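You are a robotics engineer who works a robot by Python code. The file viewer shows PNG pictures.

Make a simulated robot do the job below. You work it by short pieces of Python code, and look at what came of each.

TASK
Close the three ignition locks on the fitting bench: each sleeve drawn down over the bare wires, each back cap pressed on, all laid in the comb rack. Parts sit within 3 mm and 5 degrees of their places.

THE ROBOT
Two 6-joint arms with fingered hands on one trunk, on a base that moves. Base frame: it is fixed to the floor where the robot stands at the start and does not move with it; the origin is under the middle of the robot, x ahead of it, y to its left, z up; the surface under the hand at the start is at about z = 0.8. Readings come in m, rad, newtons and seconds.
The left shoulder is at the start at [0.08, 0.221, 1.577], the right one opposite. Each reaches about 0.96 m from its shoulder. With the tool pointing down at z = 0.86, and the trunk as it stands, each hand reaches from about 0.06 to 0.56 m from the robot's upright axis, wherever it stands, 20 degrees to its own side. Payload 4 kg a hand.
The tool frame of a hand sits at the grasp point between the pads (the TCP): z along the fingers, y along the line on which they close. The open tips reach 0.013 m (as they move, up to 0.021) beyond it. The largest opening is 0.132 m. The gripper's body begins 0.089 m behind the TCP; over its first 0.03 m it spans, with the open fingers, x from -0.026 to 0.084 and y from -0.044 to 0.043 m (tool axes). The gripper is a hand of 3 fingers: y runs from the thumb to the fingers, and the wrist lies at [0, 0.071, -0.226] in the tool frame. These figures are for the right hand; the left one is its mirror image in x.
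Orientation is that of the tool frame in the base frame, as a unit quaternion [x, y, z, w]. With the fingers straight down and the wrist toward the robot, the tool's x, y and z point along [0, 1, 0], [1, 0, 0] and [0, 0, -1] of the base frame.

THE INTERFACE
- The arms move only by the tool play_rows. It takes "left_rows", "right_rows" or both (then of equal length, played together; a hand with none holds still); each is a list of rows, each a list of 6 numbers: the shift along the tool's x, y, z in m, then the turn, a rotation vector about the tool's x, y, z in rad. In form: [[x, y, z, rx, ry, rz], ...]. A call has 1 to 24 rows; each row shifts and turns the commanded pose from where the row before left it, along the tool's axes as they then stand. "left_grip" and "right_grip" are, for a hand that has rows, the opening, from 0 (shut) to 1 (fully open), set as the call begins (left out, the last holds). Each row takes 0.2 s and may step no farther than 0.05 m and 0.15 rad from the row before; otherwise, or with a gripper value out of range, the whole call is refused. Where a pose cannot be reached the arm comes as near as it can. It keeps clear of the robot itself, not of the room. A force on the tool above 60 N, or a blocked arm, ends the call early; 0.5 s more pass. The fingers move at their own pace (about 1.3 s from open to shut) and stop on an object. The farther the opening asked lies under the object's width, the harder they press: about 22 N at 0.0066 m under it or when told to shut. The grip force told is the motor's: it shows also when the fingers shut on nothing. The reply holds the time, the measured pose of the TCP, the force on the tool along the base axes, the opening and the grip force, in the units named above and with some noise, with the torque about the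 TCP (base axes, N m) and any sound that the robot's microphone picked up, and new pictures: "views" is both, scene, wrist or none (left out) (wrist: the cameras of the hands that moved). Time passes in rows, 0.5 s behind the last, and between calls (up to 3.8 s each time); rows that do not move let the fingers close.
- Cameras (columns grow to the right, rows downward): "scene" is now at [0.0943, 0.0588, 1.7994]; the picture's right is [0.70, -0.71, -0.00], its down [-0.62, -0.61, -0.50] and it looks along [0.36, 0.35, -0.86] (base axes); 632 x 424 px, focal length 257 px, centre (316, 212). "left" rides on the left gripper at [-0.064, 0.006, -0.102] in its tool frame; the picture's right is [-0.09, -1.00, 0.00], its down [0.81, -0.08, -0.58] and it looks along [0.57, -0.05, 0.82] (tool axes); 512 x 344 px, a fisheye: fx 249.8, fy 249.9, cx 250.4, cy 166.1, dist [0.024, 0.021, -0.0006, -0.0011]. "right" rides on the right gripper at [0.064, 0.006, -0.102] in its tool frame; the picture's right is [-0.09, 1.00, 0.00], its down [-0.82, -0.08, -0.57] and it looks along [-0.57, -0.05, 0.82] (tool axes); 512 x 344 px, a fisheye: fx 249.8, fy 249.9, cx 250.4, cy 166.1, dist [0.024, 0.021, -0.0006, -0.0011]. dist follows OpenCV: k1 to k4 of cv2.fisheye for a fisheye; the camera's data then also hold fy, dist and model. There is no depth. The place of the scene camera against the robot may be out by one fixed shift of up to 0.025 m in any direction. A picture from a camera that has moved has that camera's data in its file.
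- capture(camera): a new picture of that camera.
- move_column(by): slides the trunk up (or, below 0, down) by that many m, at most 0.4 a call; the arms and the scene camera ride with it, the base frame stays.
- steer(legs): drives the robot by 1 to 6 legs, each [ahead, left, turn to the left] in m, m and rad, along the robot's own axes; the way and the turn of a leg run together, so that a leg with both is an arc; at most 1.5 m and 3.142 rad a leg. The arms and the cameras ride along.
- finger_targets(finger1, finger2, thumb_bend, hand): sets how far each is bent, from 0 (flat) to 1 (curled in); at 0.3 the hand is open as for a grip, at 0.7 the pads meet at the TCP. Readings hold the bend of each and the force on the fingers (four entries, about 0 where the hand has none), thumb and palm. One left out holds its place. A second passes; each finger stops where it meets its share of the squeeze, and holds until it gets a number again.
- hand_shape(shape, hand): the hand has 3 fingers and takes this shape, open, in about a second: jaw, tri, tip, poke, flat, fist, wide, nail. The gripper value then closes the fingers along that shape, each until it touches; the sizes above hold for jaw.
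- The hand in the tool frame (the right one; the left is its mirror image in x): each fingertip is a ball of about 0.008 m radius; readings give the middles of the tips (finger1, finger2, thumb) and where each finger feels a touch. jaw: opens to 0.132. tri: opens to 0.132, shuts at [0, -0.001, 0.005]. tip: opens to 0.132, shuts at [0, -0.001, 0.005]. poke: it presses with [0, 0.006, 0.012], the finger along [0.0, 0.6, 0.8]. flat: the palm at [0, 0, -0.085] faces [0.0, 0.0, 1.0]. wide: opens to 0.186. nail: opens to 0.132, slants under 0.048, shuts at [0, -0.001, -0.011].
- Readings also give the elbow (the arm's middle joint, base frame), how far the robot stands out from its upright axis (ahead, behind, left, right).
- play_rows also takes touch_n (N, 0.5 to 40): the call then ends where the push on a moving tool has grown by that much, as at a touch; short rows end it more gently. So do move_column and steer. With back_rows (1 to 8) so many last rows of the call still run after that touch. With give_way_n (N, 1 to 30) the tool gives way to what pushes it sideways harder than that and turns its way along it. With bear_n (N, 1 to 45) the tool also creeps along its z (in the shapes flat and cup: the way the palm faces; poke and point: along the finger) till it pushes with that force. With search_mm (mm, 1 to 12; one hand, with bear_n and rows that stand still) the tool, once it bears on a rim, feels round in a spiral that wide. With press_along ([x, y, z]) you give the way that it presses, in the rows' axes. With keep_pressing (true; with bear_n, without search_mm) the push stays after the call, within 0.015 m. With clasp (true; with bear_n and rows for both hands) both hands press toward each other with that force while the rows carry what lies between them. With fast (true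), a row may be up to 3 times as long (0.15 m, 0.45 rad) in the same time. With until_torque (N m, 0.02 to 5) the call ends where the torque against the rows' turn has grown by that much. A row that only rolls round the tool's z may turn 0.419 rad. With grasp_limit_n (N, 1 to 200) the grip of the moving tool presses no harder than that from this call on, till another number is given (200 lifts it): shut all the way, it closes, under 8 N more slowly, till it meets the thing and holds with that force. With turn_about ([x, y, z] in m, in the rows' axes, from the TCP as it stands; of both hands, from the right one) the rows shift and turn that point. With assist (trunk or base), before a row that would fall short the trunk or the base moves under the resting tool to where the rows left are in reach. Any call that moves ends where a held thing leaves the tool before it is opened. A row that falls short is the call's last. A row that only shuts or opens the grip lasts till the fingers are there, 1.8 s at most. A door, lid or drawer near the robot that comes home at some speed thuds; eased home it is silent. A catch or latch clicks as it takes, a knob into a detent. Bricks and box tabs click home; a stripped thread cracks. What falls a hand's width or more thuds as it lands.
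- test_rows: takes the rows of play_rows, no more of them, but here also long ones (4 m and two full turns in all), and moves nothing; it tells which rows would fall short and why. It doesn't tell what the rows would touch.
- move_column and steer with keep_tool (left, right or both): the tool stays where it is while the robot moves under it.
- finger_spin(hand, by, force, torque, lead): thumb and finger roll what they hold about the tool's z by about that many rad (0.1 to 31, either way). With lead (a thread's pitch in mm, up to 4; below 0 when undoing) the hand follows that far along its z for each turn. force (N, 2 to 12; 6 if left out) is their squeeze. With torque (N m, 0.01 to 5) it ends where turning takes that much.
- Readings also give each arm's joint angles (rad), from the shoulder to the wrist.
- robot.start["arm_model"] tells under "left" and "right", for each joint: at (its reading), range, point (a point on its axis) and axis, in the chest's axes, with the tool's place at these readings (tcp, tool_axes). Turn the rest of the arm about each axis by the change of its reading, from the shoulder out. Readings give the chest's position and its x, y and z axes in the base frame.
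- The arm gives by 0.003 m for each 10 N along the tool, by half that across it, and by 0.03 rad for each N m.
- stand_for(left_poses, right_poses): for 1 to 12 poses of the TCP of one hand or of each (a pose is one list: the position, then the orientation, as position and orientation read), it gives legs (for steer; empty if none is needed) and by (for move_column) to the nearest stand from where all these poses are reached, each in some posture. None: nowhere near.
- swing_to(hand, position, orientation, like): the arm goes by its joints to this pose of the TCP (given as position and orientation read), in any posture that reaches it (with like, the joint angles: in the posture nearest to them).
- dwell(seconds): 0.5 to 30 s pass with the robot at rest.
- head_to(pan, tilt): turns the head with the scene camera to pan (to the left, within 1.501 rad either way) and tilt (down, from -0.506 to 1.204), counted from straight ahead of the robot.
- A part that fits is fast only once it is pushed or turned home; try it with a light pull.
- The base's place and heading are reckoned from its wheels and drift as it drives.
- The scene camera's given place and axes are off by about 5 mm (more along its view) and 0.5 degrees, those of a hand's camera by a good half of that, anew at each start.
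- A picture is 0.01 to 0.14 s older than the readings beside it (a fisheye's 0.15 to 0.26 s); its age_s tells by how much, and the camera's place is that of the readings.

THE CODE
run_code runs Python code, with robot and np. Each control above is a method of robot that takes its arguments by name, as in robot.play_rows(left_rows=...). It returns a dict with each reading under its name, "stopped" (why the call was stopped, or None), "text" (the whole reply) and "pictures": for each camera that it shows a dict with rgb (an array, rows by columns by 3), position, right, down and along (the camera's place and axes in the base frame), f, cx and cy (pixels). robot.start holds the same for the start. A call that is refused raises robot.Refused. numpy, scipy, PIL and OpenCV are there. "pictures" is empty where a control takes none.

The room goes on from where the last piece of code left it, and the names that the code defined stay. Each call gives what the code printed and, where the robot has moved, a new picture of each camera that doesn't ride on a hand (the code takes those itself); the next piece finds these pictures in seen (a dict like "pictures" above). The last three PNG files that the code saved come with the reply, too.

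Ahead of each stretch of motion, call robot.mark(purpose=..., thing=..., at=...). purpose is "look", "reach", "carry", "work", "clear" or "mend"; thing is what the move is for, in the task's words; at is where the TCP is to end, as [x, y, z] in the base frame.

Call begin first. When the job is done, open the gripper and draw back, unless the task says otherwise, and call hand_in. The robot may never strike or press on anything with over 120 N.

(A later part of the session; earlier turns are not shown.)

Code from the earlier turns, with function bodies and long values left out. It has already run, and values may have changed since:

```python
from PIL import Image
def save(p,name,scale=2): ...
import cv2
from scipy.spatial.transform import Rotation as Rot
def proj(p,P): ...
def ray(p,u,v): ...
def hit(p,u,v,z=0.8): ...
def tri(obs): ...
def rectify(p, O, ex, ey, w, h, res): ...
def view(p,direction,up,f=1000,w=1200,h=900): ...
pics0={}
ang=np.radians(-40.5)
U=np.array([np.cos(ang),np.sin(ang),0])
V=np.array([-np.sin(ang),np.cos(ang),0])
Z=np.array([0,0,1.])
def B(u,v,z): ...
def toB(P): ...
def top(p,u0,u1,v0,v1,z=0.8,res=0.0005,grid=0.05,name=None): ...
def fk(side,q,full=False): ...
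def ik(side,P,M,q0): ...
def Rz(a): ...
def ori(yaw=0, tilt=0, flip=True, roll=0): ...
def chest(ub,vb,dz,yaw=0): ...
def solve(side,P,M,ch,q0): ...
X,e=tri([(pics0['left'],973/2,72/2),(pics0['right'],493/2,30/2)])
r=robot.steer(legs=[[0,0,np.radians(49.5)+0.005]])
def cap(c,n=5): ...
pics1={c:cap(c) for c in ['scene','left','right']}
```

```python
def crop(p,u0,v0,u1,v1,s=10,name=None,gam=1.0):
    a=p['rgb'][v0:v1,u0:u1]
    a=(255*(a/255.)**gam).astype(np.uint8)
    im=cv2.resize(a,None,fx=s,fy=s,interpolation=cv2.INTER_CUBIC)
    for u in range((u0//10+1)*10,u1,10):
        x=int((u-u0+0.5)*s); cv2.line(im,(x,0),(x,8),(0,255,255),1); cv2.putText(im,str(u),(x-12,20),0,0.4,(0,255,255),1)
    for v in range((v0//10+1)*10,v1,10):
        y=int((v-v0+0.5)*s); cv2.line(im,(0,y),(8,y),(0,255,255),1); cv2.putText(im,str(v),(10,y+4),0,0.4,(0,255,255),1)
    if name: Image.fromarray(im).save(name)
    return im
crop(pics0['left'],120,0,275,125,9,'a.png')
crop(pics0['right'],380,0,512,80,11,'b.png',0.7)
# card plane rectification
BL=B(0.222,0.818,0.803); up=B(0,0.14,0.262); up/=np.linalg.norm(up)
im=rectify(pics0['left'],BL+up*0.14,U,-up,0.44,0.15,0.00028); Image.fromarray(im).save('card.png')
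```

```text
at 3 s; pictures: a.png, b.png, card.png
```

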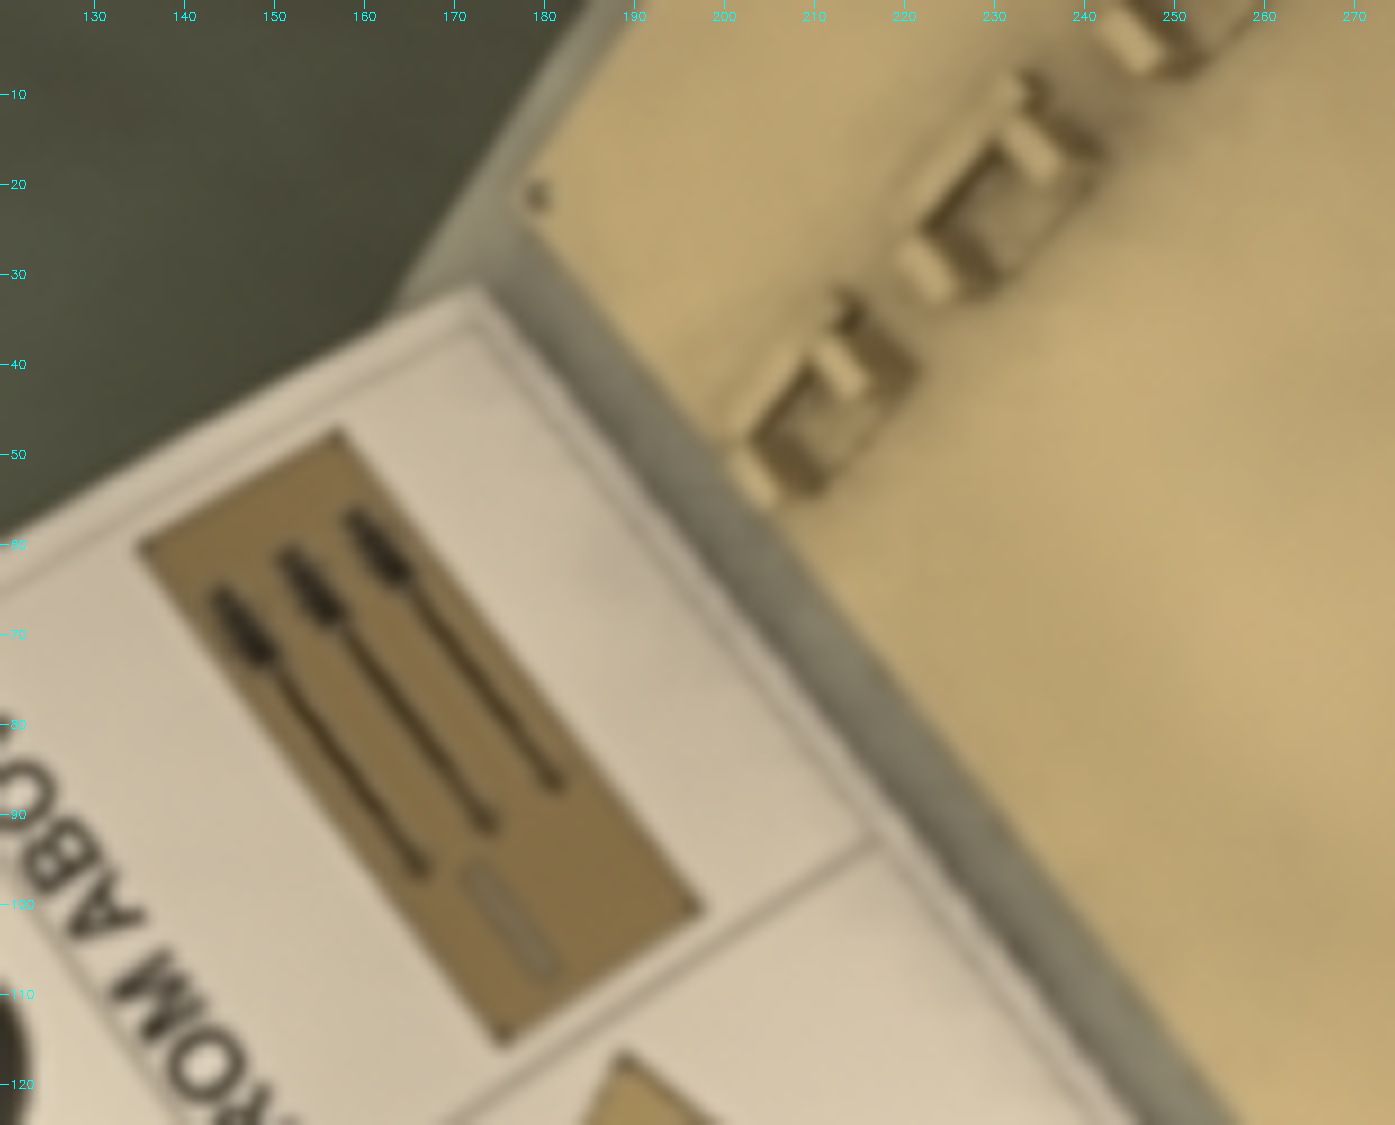

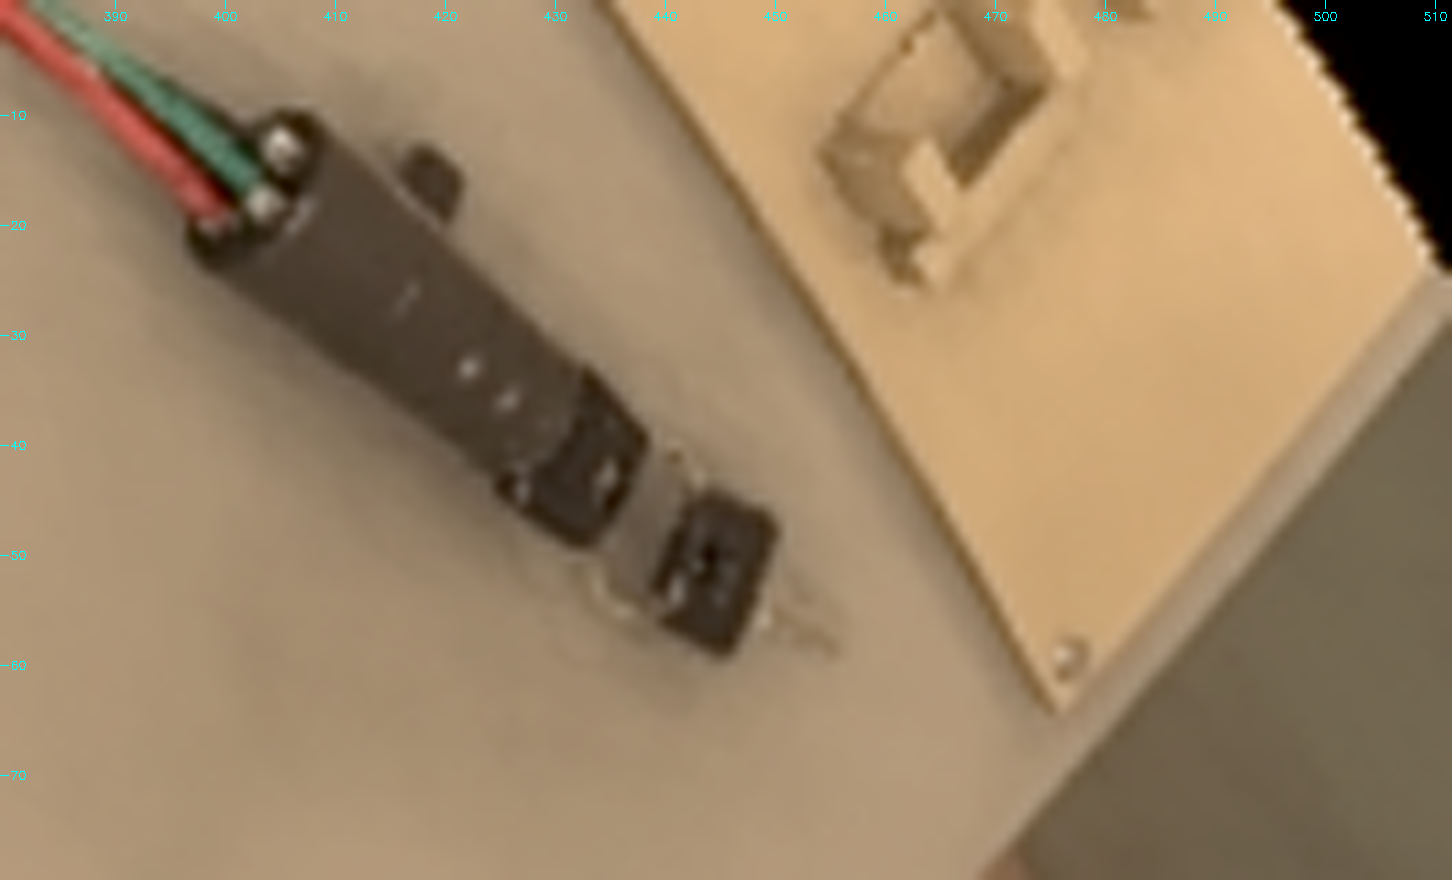

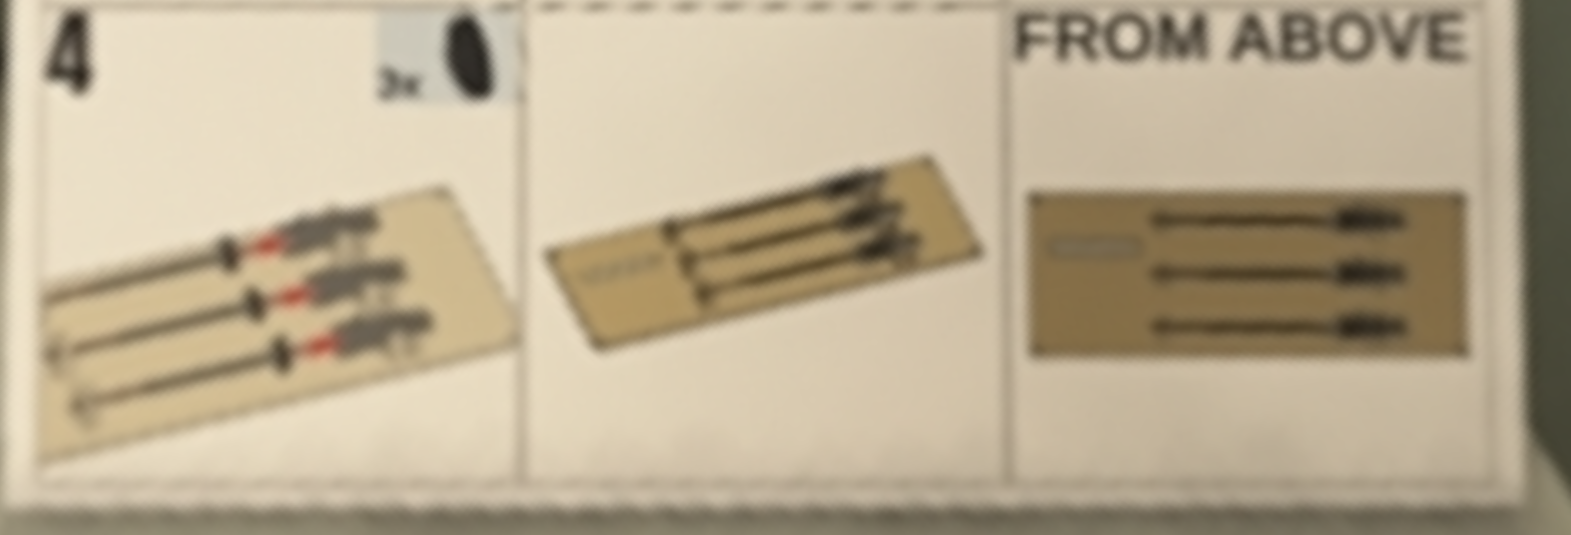

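```python
def setframe(a_deg,du=0,dv=0):
    global ang,U,V,O0
    ang=np.radians(a_deg); U=np.array([np.cos(ang),np.sin(ang),0]); V=np.array([-np.sin(ang),np.cos(ang),0]); O0=du*U+dv*V
def B(u,v,z): return O0+u*U+v*V+z*Z
def toB(P): P=np.asarray(P)-O0; return np.array([P@U,P@V,P[2]])
setframe(-39.45)
print('leg',toB(hit(pics1['scene'],588/2,515/2,0)),toB(hit(pics1['scene'],893/2,812/2,0)))
for n,(u,v) in dict(back=(683/2,288/2),front=(617/2,259/2),cap=(864/2,384/2),tail=(980/2,443/2)).items(): print(n,toB(hit(pics1['left'],u,v,0.811)))
for ub,vb,dz in [(-0.30,0.11,-0.2),(-0.33,0.12,-0.2)]:
    ch=chest(ub,vb,dz)
    for z in [0.82,0.94]:
        print(ub,z,*solve('right',B(-0.31,0.73,z),ori(83.5,-12),ch,[-.3,.6,0,.8,0,-1.6,-1.2]))
for ub in [0.42,0.45,0.48]:
    ch=chest(ub,0.12,-0.2); print('stand',ub)
    for (u,v,z,yaw) in [(0.54,0.453,0.82,0),(0.54,0.453,0.93,0),(0.533,0.585,0.82,11),(0.533,0.585,0.93,11),(0.53,0.55,0.92,0)]:
        q,e=solve('right',B(u,v,z),ori(yaw,-12),ch,[-.3,.6,0,.8,0,-1.6,-2.7]); print(' R',u,v,z,q,round(e,4))
    for (u,v,z,yaw) in [(0.39,0.455,0.82,0),(0.36,0.455,0.9,0),(0.39,0.555,0.82,11),(0.36,0.55,0.92,0),(0.5,0.775,0.82,0),(0.5,0.665,0.82,0)]:
        q,e=solve('left',B(u,v,z),ori(yaw,10),ch,[-.3,.6,0,.8,0,-1.6,-2.7]); print(' L',u,v,z,q,round(e,4))
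```

```text
leg [-0.64  0.45  0.  ] [0.613 0.453 0.   ]
back [-0.312  0.699  0.811]
front [-0.307  0.751  0.811]
cap [-0.333  0.548  0.811]
tail [-0.341  0.434  0.811]
-0.3 0.82 [-0.609  0.833  0.     0.035 -0.687 -0.088 -3.002] 0.27931611922796024
-0.3 0.94 [-0.407  0.521  0.     1.715  0.546 -1.759 -3.002] 0.30257205871487236
-0.33 0.82 [-0.698  0.275  0.     1.226 -0.324 -0.745 -3.002] 0.3197162826641482
-0.33 0.94 [-0.334  0.514  0.     1.797  0.672 -1.882 -3.002] 0.3057051711932087
stand 0.42
 R 0.54 0.453 0.82 [-0.292 -0.52   0.     2.221 -0.039 -0.982 -2.763] 0.0
 R 0.54 0.453 0.93 [-0.292 -0.45   0.     2.508 -0.033 -1.339 -2.778] 0.0
 R 0.533 0.585 0.82 [-0.217 -0.14   0.     1.941  0.1   -1.098 -3.002] 0.0228
 R 0.533 0.585 0.93 [-0.186 -0.051  0.     2.184  0.139 -1.432 -3.002] 0.0144
 R 0.53 0.55 0.92 [-0.228 -0.175  0.     2.268  0.01  -1.374 -2.835] 0.0
 L 0.39 0.455 0.82 [-0.685 -0.383  0.     2.138 -0.34  -1.125 -2.346] 0.0
 L 0.36 0.455 0.9 [-0.578 -0.388  0.     2.38  -0.248 -1.321 -2.522] 0.0
 L 0.39 0.555 0.82 [-0.535 -0.149  0.     1.946 -0.36  -1.178 -2.319] 0.0
 L 0.36 0.55 0.92 [-0.407 -0.126  0.     2.226 -0.133 -1.399 -2.696] 0.0
 L 0.5 0.775 0.82 [-0.477  0.541  0.     1.036 -0.226 -0.896 -2.522] 0.0
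 L 0.5 0.665 0.82 [-0.584  0.249  0.     1.481 -0.279 -1.07  -2.443] 0.0
stand 0.45
 R 0.54 0.453 0.82 [-0.435 -0.488  0.     2.203 -0.15  -1.009 -2.597] 0.0
 R 0.54 0.453 0.93 [-0.435 -0.415  0.     2.486 -0.129 -1.362 -2.65 ] 0.0
 R 0.533 0.585 0.82 [-0.257 -0.121  0.     1.918  0.116 -1.088 -3.002] 0.0062
 R 0.533 0.585 0.93 [-0.239 -0.036  0.     2.163  0.13  -1.417 -2.99 ] 0.0
 R 0.53 0.55 0.92 [-0.327 -0.152  0.     2.248 -0.057 -1.377 -2.748] 0.0
 L 0.39 0.455 0.82 [-0.579 -0.433  0.     2.172 -0.274 -1.077 -2.451] 0.0
 L 0.36 0.455 0.9 [-0.456 -0.435  0.     2.41  -0.17  -1.282 -2.632] 0.0
 L 0.39 0.555 0.82 [-0.451 -0.187  0.     1.981 -0.309 -1.148 -2.402] 0.0
 L 0.36 0.55 0.92 [-0.313 -0.155  0.     2.254 -0.071 -1.389 -2.777] 0.0
 L 0.5 0.775 0.82 [-0.429  0.496  0.     1.111 -0.184 -0.914 -2.589] 0.0
 L 0.5 0.665 0.82 [-0.529  0.206  0.     1.54  -0.239 -1.071 -2.507] 0.0
stand 0.48
 R 0.54 0.453 0.82 [-0.562 -0.447  0.     2.178 -0.241 -1.049 -2.457] 0.0
 R 0.54 0.453 0.93 [-0.561 -0.369  0.     2.456 -0.211 -1.396 -2.542] 0.0
 R 0.533 0.585 0.82 [-0.324 -0.098  0.     1.893  0.083 -1.079 -2.944] 0.0
 R 0.533 0.585 0.93 [-0.324 -0.015  0.     2.139  0.074 -1.407 -2.917] 0.0
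 R 0.53 0.55 0.92 [-0.42  -0.123  0.     2.219 -0.119 -1.386 -2.667] 0.0
 L 0.39 0.455 0.82 [-0.457 -0.476  0.     2.199 -0.19  -1.033 -2.582] 0.0
 L 0.36 0.455 0.9 [-0.317 -0.47   0.     2.431 -0.076 -1.252 -2.763] 0.0
 L 0.39 0.555 0.82 [-0.36  -0.219  0.     2.01  -0.25  -1.121 -2.495] 0.0
 L 0.36 0.55 0.92 [-0.213 -0.176  0.     2.273 -0.005 -1.384 -2.865] 0.0
 L 0.5 0.775 0.82 [-0.379  0.457  0.     1.173 -0.141 -0.929 -2.656] 0.0
 L 0.5 0.665 0.82 [-0.471  0.167  0.     1.591 -0.196 -1.071 -2.574] 0.0
at 3 s; pictures: none, as the robot has not moved
```

```python
for ub,vb,dz in [(-0.30,0.11,-0.2),(-0.33,0.12,-0.2)]:
    ch=chest(ub,vb,dz)
    for z in [0.82,0.94]:
        print(ub,z,*solve('right',B(-0.31,0.73,z),ori(83.5,-12),ch,[-.3,.6,0,.8,0,-1.6,2]))
for ub in [0.26,0.29,0.32]:
    ch=chest(ub,0.12,-0.2); print('stand',ub)
    for (u,v,z,yaw) in [(0.54,0.46,0.82,0),(0.54,0.46,0.93,0),(0.533,0.59,0.82,11),(0.533,0.59,0.93,11),(0.53,0.55,0.92,0),(0.66,0.48,0.93,0)]:
        q,e=solve('right',B(u,v,z),ori(yaw,-12),ch,[.3,.0,0,1.8,0,-1.2,2.7]); print(' R',u,v,z,q,round(e,4))
    for (u,v,z,yaw) in [(0.39,0.46,0.82,0),(0.49,0.46,0.82,0),(0.36,0.455,0.9,0),(0.39,0.555,0.82,11),(0.36,0.55,0.92,0),(0.5,0.78,0.82,0),(0.5,0.665,0.82,0)]:
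        q,e=solve('left',B(u,v,z),ori(yaw,10),ch,[-.3,.6,0,.8,0,-1.6,-2.7]); print(' L',u,v,z,q,round(e,4))
```

```text
-0.3 0.82 [-0.264  0.67   0.     0.811  0.726 -1.417  1.933] 1.0168242838362598e-14
-0.3 0.94 [-0.264  0.661  0.     1.176  0.722 -1.686  2.169] 5.500421830541651e-13
-0.33 0.82 [-0.218  0.598  0.     0.936  0.723 -1.487  1.935] 9.440432973939773e-13
-0.33 0.94 [-0.218  0.609  0.     1.267  0.734 -1.744  2.162] 2.828368844247541e-13
stand 0.26
 R 0.54 0.46 0.82 [ 0.506 -0.444  0.     2.176  0.501 -1.207  2.659] 0.0
 R 0.54 0.46 0.93 [ 0.504 -0.366  0.     2.455  0.465 -1.522  2.828] 0.0
 R 0.533 0.59 0.82 [ 0.324 -0.085  0.     1.879  0.496 -1.266  2.682] 0.0
 R 0.533 0.59 0.93 [ 0.323 -0.002  0.     2.125  0.471 -1.558  2.836] 0.0
 R 0.53 0.55 0.92 [ 0.327 -0.152  0.     2.248  0.366 -1.467  2.972] 0.0
 R 0.66 0.48 0.93 [ 0.819 -0.107  0.     2.237  0.62  -1.698  2.619] 0.0
 L 0.39 0.46 0.82 [-1.023 -0.042  0.     1.84  -0.517 -1.301 -2.043] 0.0
 L 0.49 0.46 0.82 [-1.138  0.193  0.     1.56  -0.573 -1.322 -1.919] 0.0
 L 0.36 0.455 0.9 [-0.988 -0.065  0.     2.103 -0.48  -1.498 -2.189] 0.0
 L 0.39 0.555 0.82 [-0.862  0.127  0.     1.643 -0.535 -1.294 -2.002] 0.0
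 L 0.36 0.55 0.92 [-0.787  0.109  0.     1.966 -0.369 -1.457 -2.367] 0.0
 L 0.5 0.78 0.82 [-0.689  0.991  0.     0.211 -0.567 -0.597 -2.01 ] 0.0185
 L 0.5 0.665 0.82 [-0.817  0.573  0.     0.984 -0.464 -0.994 -2.117] 0.0
stand 0.29
 R 0.54 0.46 0.82 [ 0.377 -0.481  0.     2.199  0.436 -1.136  2.775] 0.0
 R 0.54 0.46 0.93 [ 0.376 -0.407  0.     2.481  0.395 -1.463  2.925] 0.0
 R 0.533 0.59 0.82 [ 0.24  -0.107  0.     1.901  0.453 -1.229  2.758] 0.0
 R 0.533 0.59 0.93 [ 0.239 -0.023  0.     2.148  0.425 -1.529  2.901] 0.0
 R 0.53 0.55 0.92 [ 0.26  -0.182  0.     2.264  0.347 -1.431  3.002] 0.0108
 R 0.66 0.48 0.93 [ 0.748 -0.164  0.     2.292  0.587 -1.662  2.667] 0.0
 L 0.39 0.46 0.82 [-0.977 -0.109  0.     1.908 -0.495 -1.281 -2.085] 0.0
 L 0.49 0.46 0.82 [-1.109  0.12   0.     1.653 -0.558 -1.323 -1.956] 0.0
 L 0.36 0.455 0.9 [-0.935 -0.13   0.     2.169 -0.453 -1.477 -2.231] 0.0
 L 0.39 0.555 0.82 [-0.814  0.068  0.     1.715 -0.512 -1.281 -2.051] 0.0
 L 0.36 0.55 0.92 [-0.73   0.058  0.     2.029 -0.336 -1.451 -2.417] 0.0
 L 0.5 0.78 0.82 [-0.654  0.985  0.     0.211 -0.53  -0.594 -2.072] 0.0038
 L 0.5 0.665 0.82 [-0.78   0.497  0.     1.11  -0.429 -1.023 -2.182] 0.0
stand 0.32
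 R 0.54 0.46 0.82 [ 0.233 -0.507  0.     2.214  0.351 -1.071  2.917] 0.0
 R 0.54 0.46 0.93 [ 0.264 -0.442  0.     2.497  0.343 -1.408  3.002] 0.0061
 R 0.533 0.59 0.82 [ 0.152 -0.122  0.     1.917  0.404 -1.193  2.841] 0.0
 R 0.533 0.59 0.93 [ 0.152 -0.038  0.     2.165  0.375 -1.501  2.97 ] 0.0
 R 0.53 0.55 0.92 [ 0.212 -0.211  0.     2.271  0.354 -1.39   3.002] 0.0282
 R 0.66 0.48 0.93 [ 0.666 -0.218  0.     2.34   0.548 -1.619  2.723] 0.0
 L 0.39 0.46 0.82 [-0.923 -0.174  0.     1.97  -0.469 -1.254 -2.132] 0.0
 L 0.49 0.46 0.82 [-1.075  0.05   0.     1.738 -0.542 -1.318 -1.992] 0.0
 L 0.36 0.455 0.9 [-0.873 -0.194  0.     2.228 -0.42  -1.449 -2.28 ] 0.0
 L 0.39 0.555 0.82 [-0.76   0.012  0.     1.78  -0.485 -1.264 -2.103] 0.0
 L 0.36 0.55 0.92 [-0.667  0.009  0.     2.085 -0.298 -1.441 -2.472] 0.0
 L 0.5 0.78 0.82 [-0.616  0.805  0.     0.567 -0.396 -0.742 -2.255] 0.0
 L 0.5 0.665 0.82 [-0.74   0.43   0.     1.217 -0.396 -1.043 -2.243] 0.0
at 3 s; pictures: none, as the robot has not moved
```

```python
from scipy.spatial.transform import Slerp
last=r
def pose(side,rr=None):
    rr=rr or last
    return np.array(rr[side+'_position']),Rot.from_quat(rr[side+'_orientation']).as_matrix()
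def chestnow(rr=None):
    rr=rr or last
    return np.array(rr['chest position']),np.array(rr['chest axes']).T
def torows(start,poses):
    P,M=start; rows=[]
    for p,m in poses:
        rows.append([float(x) for x in np.r_[M.T@(p-P),Rot.from_matrix(M.T@m).as_rotvec()]]); P,M=p,m
    return rows
def ease(n,k=0.25):
    # trapezoid velocity profile, n steps
    t=(np.arange(n)+0.5)/n; v=np.minimum(1,np.minimum(t,1-t)/k+0.15); s=np.cumsum(v); return s/s[-1]
def line(start,end,n,k=0.25):
    sl=Slerp([0,1],Rot.from_matrix([start[1],end[1]]))
    return [(start[0]+s*(end[0]-start[0]),sl(min(s,1)).as_matrix()) for s in ease(n,k)]
def path(way,n,k=0.25,rw=0.3,smooth=0.12):
    # smoothed polyline through poses
    d=[0]
    for a,b in zip(way[:-1],way[1:]):
        d.append(d[-1]+max(np.linalg.norm(b[0]-a[0]),rw*Rot.from_matrix(a[1].T@b[1]).magnitude(),1e-6))
    d=np.array(d)/d[-1]; sl=Slerp(d,Rot.from_matrix([w[1] for w in way])); PP=np.array([w[0] for w in way]); out=[]
    for s in ease(n,k):
        s=min(s,1); h=min(smooth,s,1-s); ss=np.clip(np.linspace(s-h,s+h,9),0,1)
        out.append((np.array([np.interp(ss,d,PP[:,i]).mean() for i in range(3)]),sl(ss).mean().as_matrix()))
    return out
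def mx(rows):
    a=np.array(rows); return len(rows),round(np.linalg.norm(a[:,:3],axis=1).max(),4),round(np.linalg.norm(a[:,3:],axis=1).max(),3)
def ikpath(side,poses,ch=None):
    ch=ch or chestnow(); q=np.array(last[side+'_joint angles']); out=[]
    for p,m in poses:
        q,e=solve(side,p,m,ch,q); out.append(np.r_[q,e])
    return np.array(out)
def brief(rr):
    print('stopped:',rr['stopped'],'clock',rr['clock'])
    for s in ['left','right']:
        print(s,'B',np.round(toB(rr[s+'_position']),4).tolist(),'F',np.round([np.dot(rr[s+'_wrist_force'],a) for a in (U,V,Z)],1),'T',np.round([np.dot(rr[s+'_torque'],a) for a in (U,V,Z)],2),'gap',rr[s+'_finger_gap'],'grip',rr[s+'_grip_force'],'ff',rr[s+'_finger forces'],'\n   q',rr[s+'_joint angles'],'tips',rr[s+'_fingertips'])
    for k in rr:
        if k not in robot.start and k!='pictures': print(k,':',rr[k])
Rend=(B(0.0,0.62,1.135),ori(83.5,-12)); Lend=(B(-0.24,0.42,1.20),ori(60,0))
Rp=line(pose('right'),Rend,19,0.15); Lp=line(pose('left'),Lend,19,0.15)
Rr=torows(pose('right'),Rp); Lr=torows(pose('left'),Lp); print(mx(Rr),mx(Lr))
print(ikpath('right',Rp)[::3]); print(ikpath('left',Lp)[::3])
print(robot.test_rows(left_rows=Lr,right_rows=Rr)['text'])
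```

```text
(19, np.float64(0.0087), np.float64(0.099)) (19, np.float64(0.0203), np.float64(0.125))
[[-0.457  0.797  0.     0.568  0.336 -1.987  0.529  0.   ]
 [-0.416  0.776  0.     0.662  0.474 -2.     0.799  0.   ]
 [-0.372  0.748  0.     0.775  0.607 -1.976  1.105  0.   ]
 [-0.331  0.719  0.     0.891  0.703 -1.918  1.403  0.   ]
 [-0.296  0.69   0.     1.006  0.752 -1.838  1.691  0.   ]
 [-0.266  0.665  0.     1.115  0.751 -1.75   1.97   0.   ]
 [-0.25   0.652  0.     1.184  0.724 -1.692  2.154  0.   ]]
[[ 0.001  0.638  0.     0.99  -0.016 -1.832 -0.04   0.   ]
 [-0.005  0.512  0.     1.276 -0.181 -2.007 -0.405  0.   ]
 [-0.009  0.374  0.     1.524 -0.37  -2.007 -0.855  0.025]
 [-0.026  0.254  0.     1.778 -0.536 -2.007 -1.307  0.027]
 [-0.06   0.163  0.     2.007 -0.655 -2.007 -1.735  0.016]
 [-0.105  0.087  0.     2.223 -0.712 -2.006 -2.137  0.   ]
 [-0.131  0.016  0.     2.365 -0.7   -1.968 -2.379  0.   ]]
left hand would fall short: row 5, 6, 7, 8, 9, 10, 11, 12, 13, 14, 15, 16, 17, 18 (row 5: joint 5 at its end (1 is at the shoulder); short by 0.021 m and 0.122 rad; another posture of the arm reaches the last pose; with assist the robot looks for a place from which the rows are in reach)
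left fingertips at the last pose, as now bent (base frame): [[0.095, 0.404, 1.197], [0.118, 0.412, 1.197], [0.054, 0.547, 1.198]]
right fingertips at the last pose, as now bent (base frame): [[0.453, 0.431, 1.129], [0.437, 0.414, 1.134], [0.341, 0.53, 1.133]]
at 3 s; pictures: scene
```

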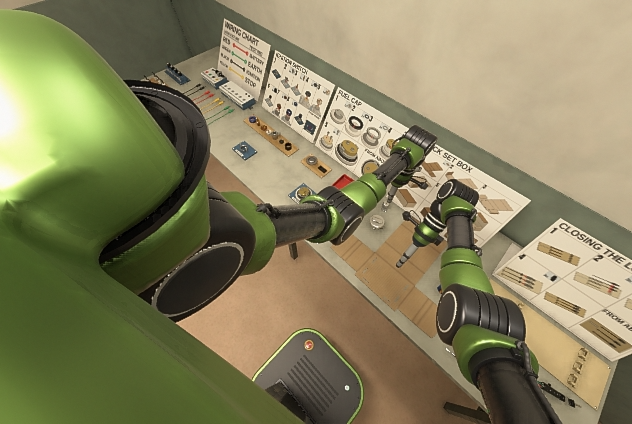

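```python
def jpath(side,end,n,seed=None,k=0.2,ch=None):
    ch=ch or chestnow(); c,R=ch
    st=pose(side); q0,_=solve(side,*st,ch,last[side+'_joint angles'])
    q1,e=solve(side,*end,ch,q0 if seed is None else seed); print(side,'q1',q1,round(e,4))
    out=[]
    for s in ease(n,k):
        p,m=fk(side,q0+s*(q1-q0)); out.append((c+R@p,R@m))
    return out
Lend=(B(-0.22,0.43,1.18),ori(45,0))
Lp=jpath('left',Lend,22,[-.2,0,0,2.2,-.5,-1.8,-2.4],0.15); Rp=line(pose('right'),Rend,22,0.15)
Rr=torows(pose('right'),Rp); Lr=torows(pose('left'),Lp); print(mx(Rr),mx(Lr))
print(np.array([toB(p) for p,m in Lp])[::3])
t=robot.test_rows(left_rows=Lr,right_rows=Rr)['text']; print(t)
if 'short' not in t:
    robot.mark(purpose="reach",thing="third ignition lock",at=list(B(-0.31,0.73,0.93)))
    last=robot.play_rows(left_rows=Lr,right_rows=Rr,left_grip=0.25,right_grip=0.28); brief(last)
```

```text
left q1 [-0.162 -0.031  0.     2.345 -0.569 -1.816 -2.476] 0.0
(22, np.float64(0.0076), np.float64(0.086)) (22, np.float64(0.0251), np.float64(0.134))
[[-0.216  0.728  1.047]
 [-0.191  0.718  1.061]
 [-0.168  0.688  1.079]
 [-0.155  0.644  1.096]
 [-0.155  0.589  1.114]
 [-0.17   0.529  1.134]
 [-0.198  0.467  1.16 ]
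 [-0.22   0.43   1.18 ]]
every row is in reach
left fingertips at the last pose, as now bent (base frame): [[0.097, 0.397, 1.177], [0.121, 0.399, 1.177], [0.095, 0.547, 1.178]]
right fingertips at the last pose, as now bent (base frame): [[0.453, 0.431, 1.129], [0.436, 0.414, 1.134], [0.341, 0.53, 1.133]]
stopped: None clock 8.4
left B [-0.2209, 0.4296, 1.1818] F [-0.8  0.4  0.6] T [-0.   -0.01 -0.02] gap 0.0325 grip 0.0 ff [0.0, 0.0, 0.1, 0.1, 0.0, 0.0] 
   q [-0.168, -0.035, 0.0, 2.361, -0.574, -1.824, -2.482] tips [[-0.0115, 0.0249, 0.0055], [0.0114, 0.0245, 0.0053], [-0.0001, -0.0247, 0.004]]
right B [0.0011, 0.6185, 1.1361] F [0.6 0.8 0.6] T [-0.02 -0.02  0.  ] gap 0.0357 grip 0.2 ff [0.1, 0.1, 0.1, 0.1, 0.0, 0.1] 
   q [-0.248, 0.634, 0.0, 1.227, 0.726, -1.707, 2.169] tips [[0.012, 0.0259, 0.0047], [-0.0119, 0.0255, 0.0048], [-0.0001, -0.028, 0.004]]
left joints allow a turn about the tool's z of : [0.524, -0.349]
right joints allow a turn about the tool's z of : [0.873, -0.524]
at 8 s; pictures: scene
```

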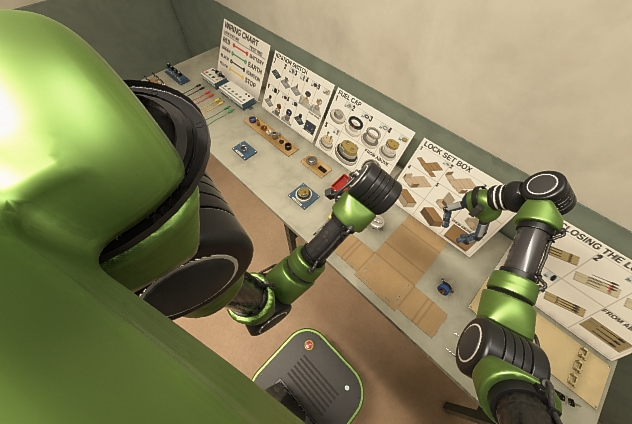

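```python
robot.mark(purpose="reach",thing="third ignition lock",at=list(B(-0.31,0.73,0.935)))
last=robot.steer(legs=[[0.11,0.31,0]]); brief(last); print(last['robot x, y, heading'],toB(np.r_[last['robot x, y, heading'][:2],0]))
pR_a=cap('right')
if last['stopped'] is None:
    last=robot.move_column(by=-0.2); brief(last)
pR_b=cap('right'); pL_b=cap('left')
save(pR_a,'a.png'); save(pR_b,'b.png'); save(pL_b,'c.png')
```

```text
stopped: None clock 11.2
left B [-0.5337, 0.5422, 1.181] F [0.2 0.3 0.1] T [ 0.01  0.02 -0.01] gap 0.0325 grip 0.2 ff [0.0, 0.0, 0.1, 0.0, 0.0, 0.0] 
   q [-0.168, -0.033, 0.0, 2.361, -0.576, -1.826, -2.482] tips [[-0.0115, 0.0249, 0.0055], [0.0114, 0.0245, 0.0053], [-0.0001, -0.0247, 0.004]]
right B [-0.3114, 0.7289, 1.1354] F [-0.   0.4  0.7] T [-0.05 -0.03  0.02] gap 0.0358 grip 0.1 ff [0.0, 0.1, 0.0, 0.0, 0.1, 0.0] 
   q [-0.25, 0.634, 0.0, 1.227, 0.726, -1.709, 2.168] tips [[0.012, 0.0259, 0.0047], [-0.0119, 0.0255, 0.0048], [-0.0001, -0.028, 0.004]]
[-0.1701, 0.2887, 0.876] [-0.315  0.115  0.   ]
stopped: None clock 14.1
left B [-0.5314, 0.5433, 0.9837] F [0.9 0.5 0. ] T [-0.03  0.   -0.01] gap 0.0325 grip 0.0 ff [0.0, 0.0, 0.1, 0.0, 0.0, 0.0] 
   q [-0.169, -0.033, 0.0, 2.36, -0.576, -1.824, -2.48] tips [[-0.0115, 0.0249, 0.0055], [0.0114, 0.0245, 0.0053], [-0.0001, -0.0247, 0.004]]
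right B [-0.3092, 0.7294, 0.9369] F [-1.6  0.1 -0.3] T [-0.03  0.02  0.01] gap 0.0358 grip 0.1 ff [0.0, 0.0, 0.0, 0.0, 0.0, 0.0] 
   q [-0.248, 0.635, 0.0, 1.223, 0.726, -1.705, 2.166] tips [[0.012, 0.0259, 0.0047], [-0.0119, 0.0255, 0.0048], [-0.0001, -0.028, 0.004]]
at 14 s; pictures: scene, a.png, b.png, c.png
```

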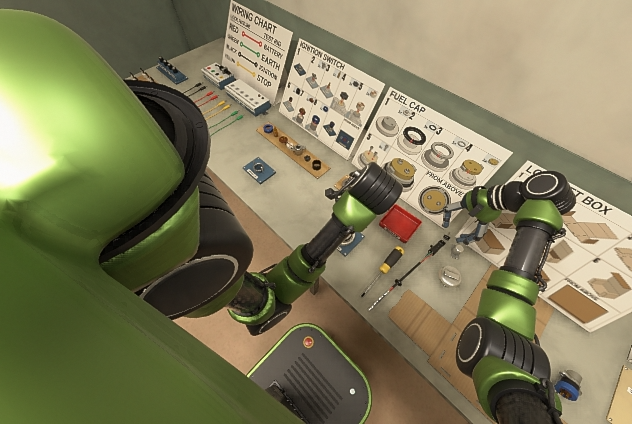

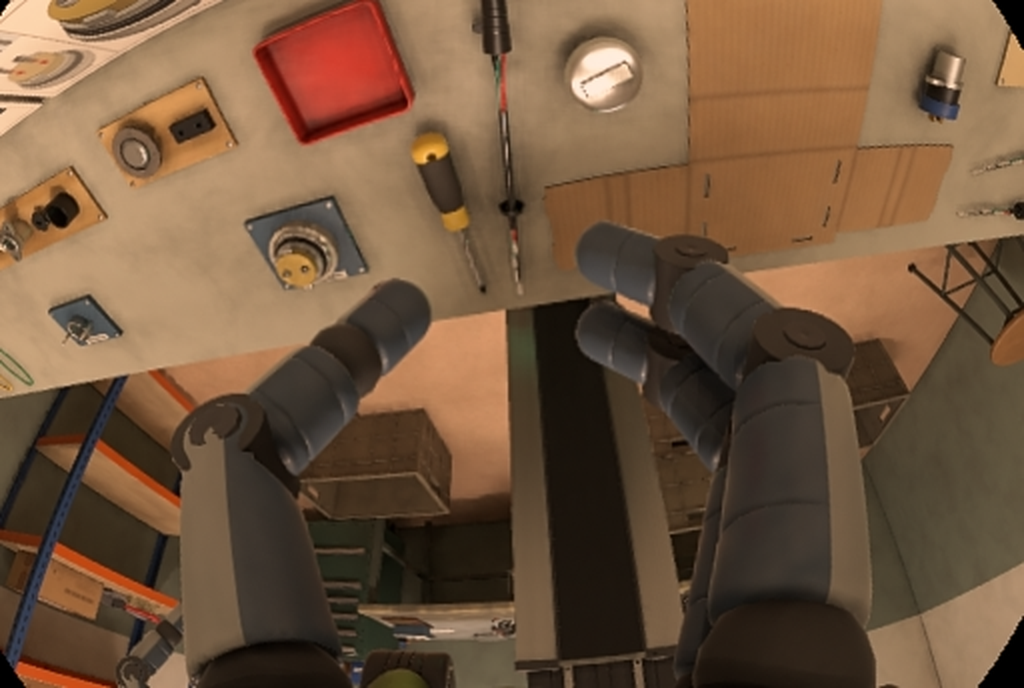

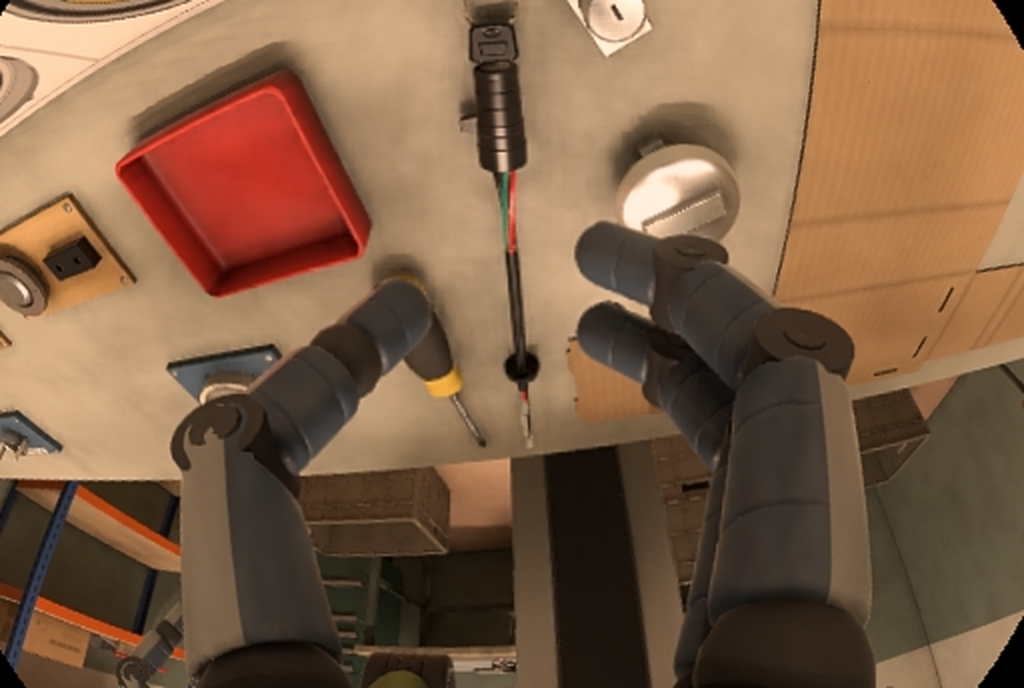

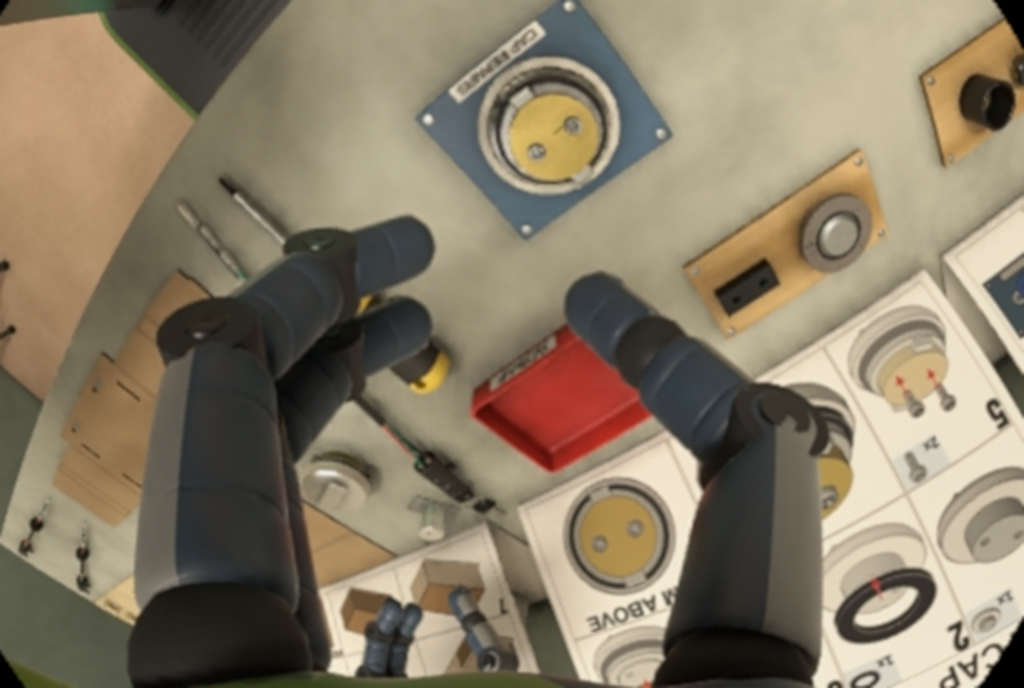

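```python
top(pR_b,-0.39,-0.2,0.62,0.81,z=0.811,res=0.00018,grid=0.02,name='a.png')
crop(pR_b,200,0,340,110,10,'b.png',0.7)
crop(pL_b,175,195,275,280,12,'c.png',0.7)
print(toB(pR_b['position']),toB(pR_a['position']),toB(pL_b['position']))
# height of bench from cardboard corner, seen from both heights
for a,b in [((689/2,163/2),(772/2,296/2)),((546/2,187/2),(567/2,339/2)),((485/2,291/2),(484/2,445/2)),((511/2,207/2),(521/2,366/2)),((519/2,292/2),(529/2,446/2))]:
    X,e=tri([(pR_a,*a),(pR_b,*b)]); print(toB(X),e)
```

```text
[-0.294  0.811  1.024] [-0.296  0.811  1.222] [-0.574  0.493  1.086]
[-0.149  0.556  0.789] [array([ 0.9, -0.6]), array([-1.3,  0.8])]
[-0.298  0.558  0.799] [array([-0.1,  0. ]), array([ 0.2, -0. ])]
[-0.385  0.441  0.803] [array([0.4, 0. ]), array([-0.5, -0. ])]
[-0.333  0.548  0.808] [array([ 0.6, -0. ]), array([-0.9,  0. ])]
[-0.347  0.432  0.804] [array([ 0.6, -0. ]), array([-0.7,  0. ])]
at 14 s; pictures: a.png, b.png, c.png
```

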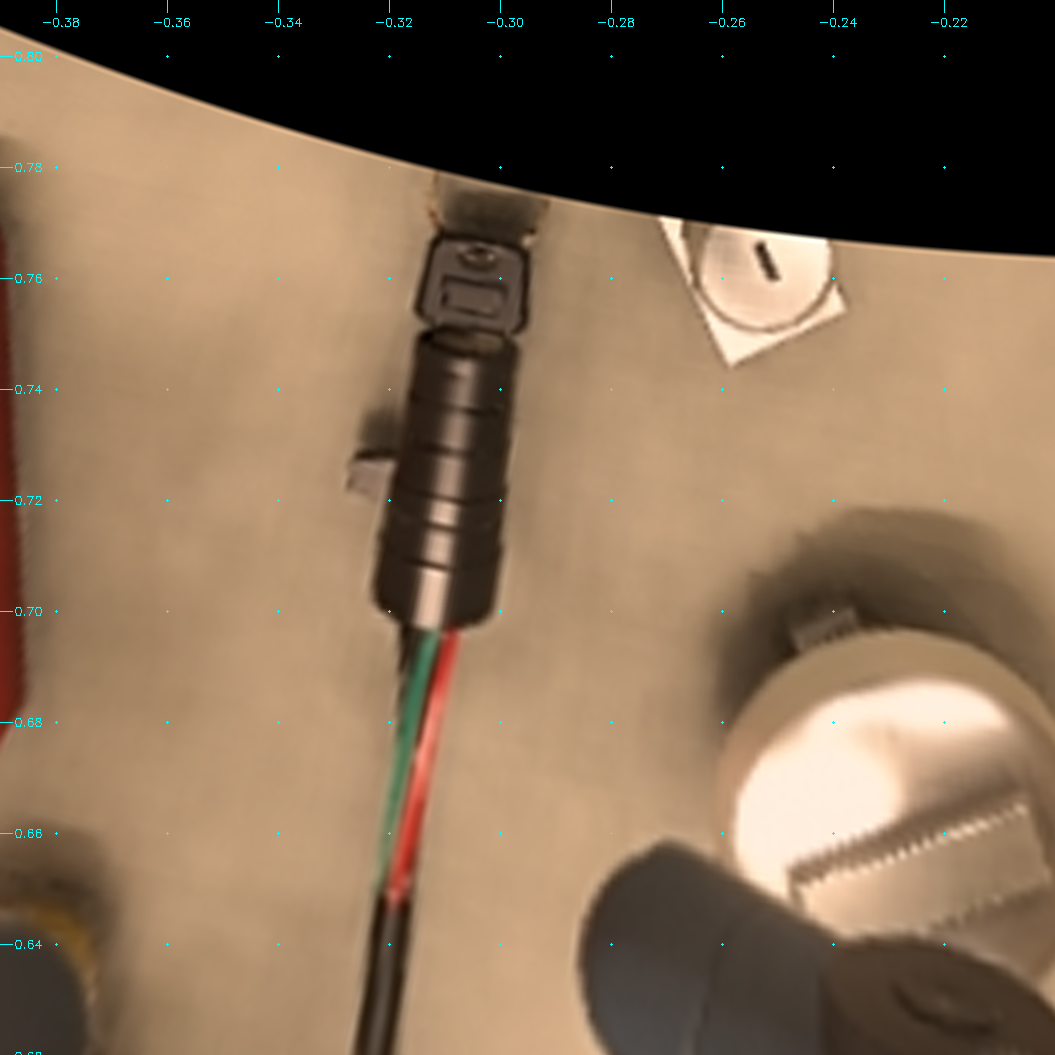

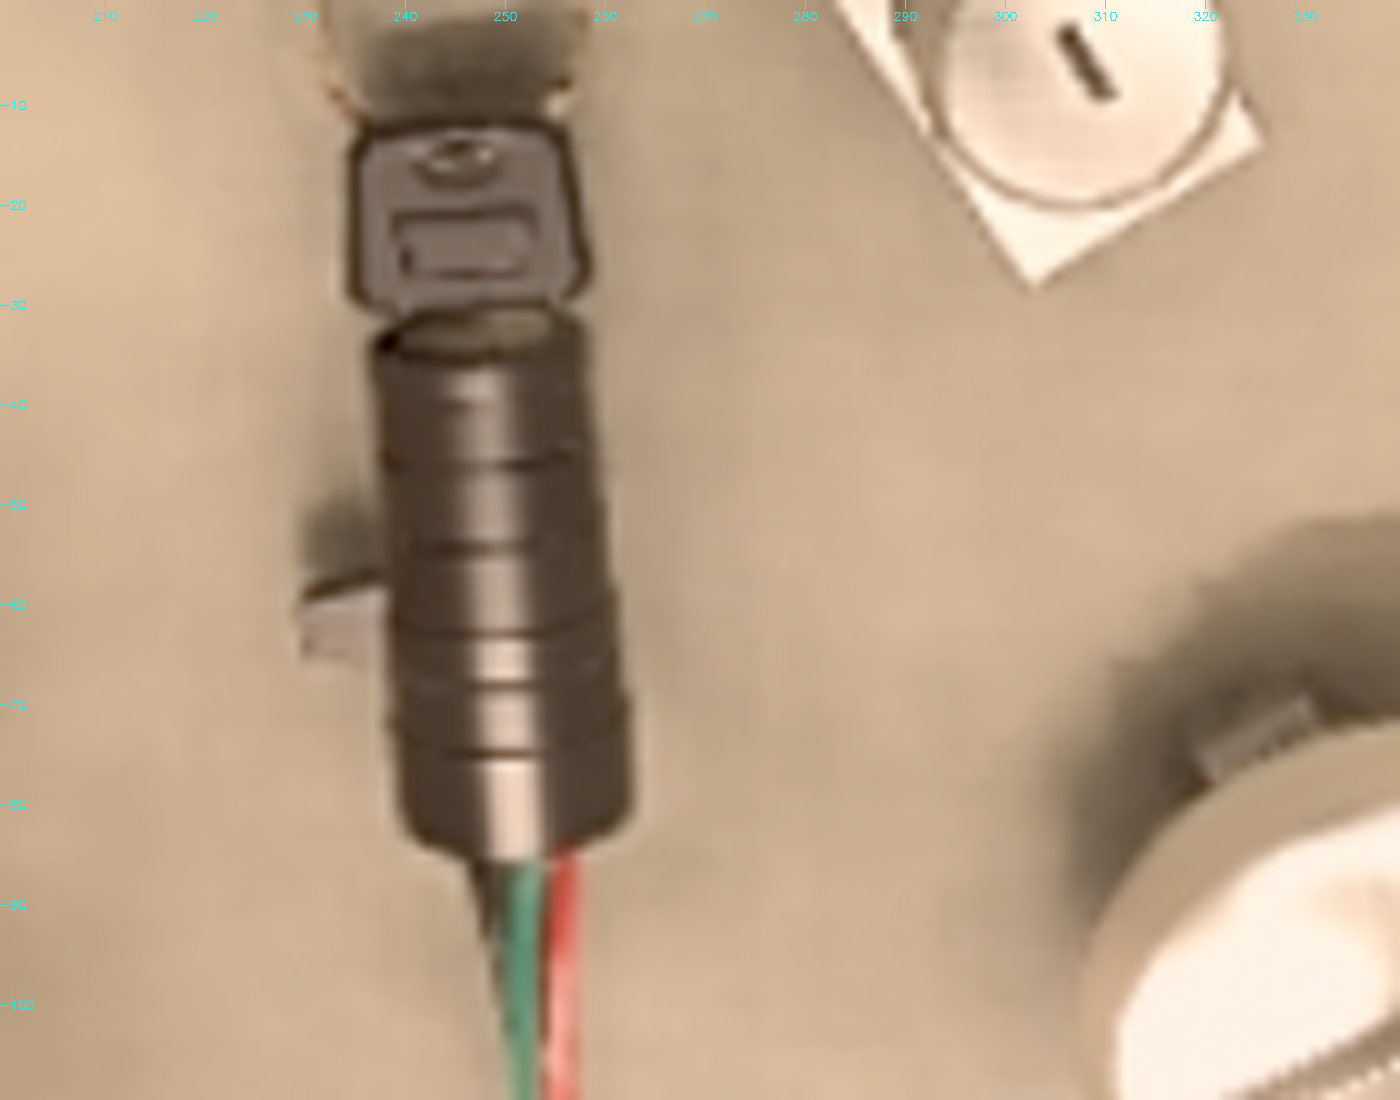

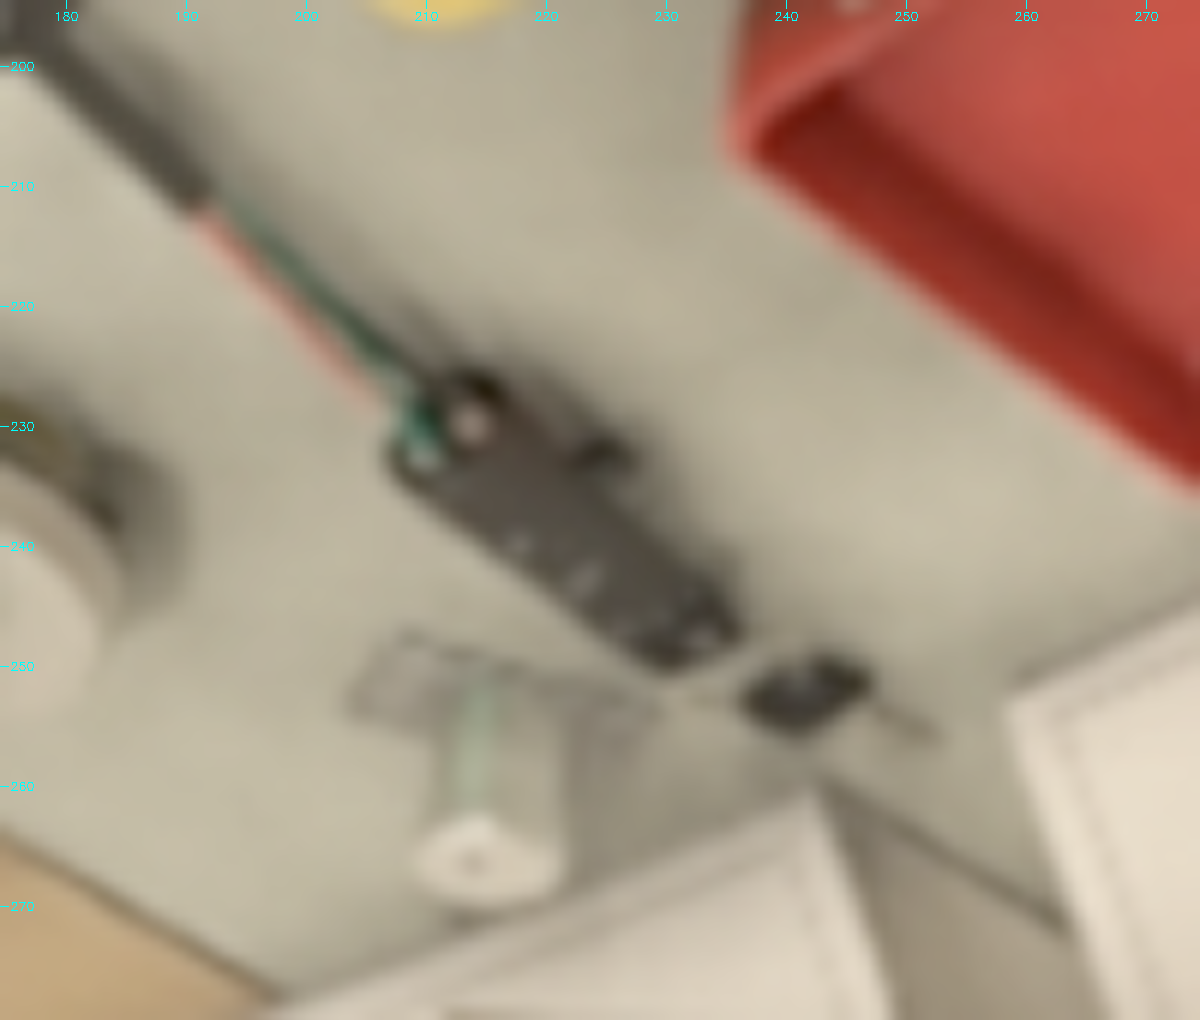

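```python
def sphere_outline(p,C,r,n=40):
    d=C-p['position']; D=np.linalg.norm(d); d=d/D; e1=np.cross(d,[0.3,0.5,0.8]); e1/=np.linalg.norm(e1); e2=np.cross(d,e1)
    s=r/D; t=np.linspace(0,2*np.pi,n)
    return proj(p,p['position']+D*(np.sqrt(1-s*s)*d+s*(np.cos(t)[:,None]*e1+np.sin(t)[:,None]*e2)))
def overlay(p,box,s,curves,name=None,gam=0.7):
    im=crop(p,*box,s,None,gam)
    for c in curves:
        q=((np.asarray(c)-[box[0],box[1]]+0.5)*s).round().astype(np.int32)
        cv2.polylines(im,[q.reshape(-1,1,2)],False,(0,255,0),1,cv2.LINE_AA)
    if name: Image.fromarray(im).save(name)
    return im
for side,p,nm in [('right',pR_b,'a.png'),('left',pL_b,'b.png')]:
    P,M=pose(side)
    cs=[sphere_outline(p,P+M@np.array(t),0.008) for t in last[side+'_fingertips']]
    overlay(p,(160,95,350,200),7,cs,nm)
    print(side,M.T@(p['position']-P),M.T@p['right'],M.T@p['down'],M.T@p['along'])
```

```text
right [ 0.063  0.006 -0.102] [-0.093  0.996  0.001] [-0.815 -0.075 -0.575] [-0.572 -0.054  0.818]
left [-0.065  0.006 -0.102] [-0.092 -0.996 -0.002] [ 0.816 -0.074 -0.573] [ 0.571 -0.055  0.819]
at 14 s; pictures: a.png, b.png
```

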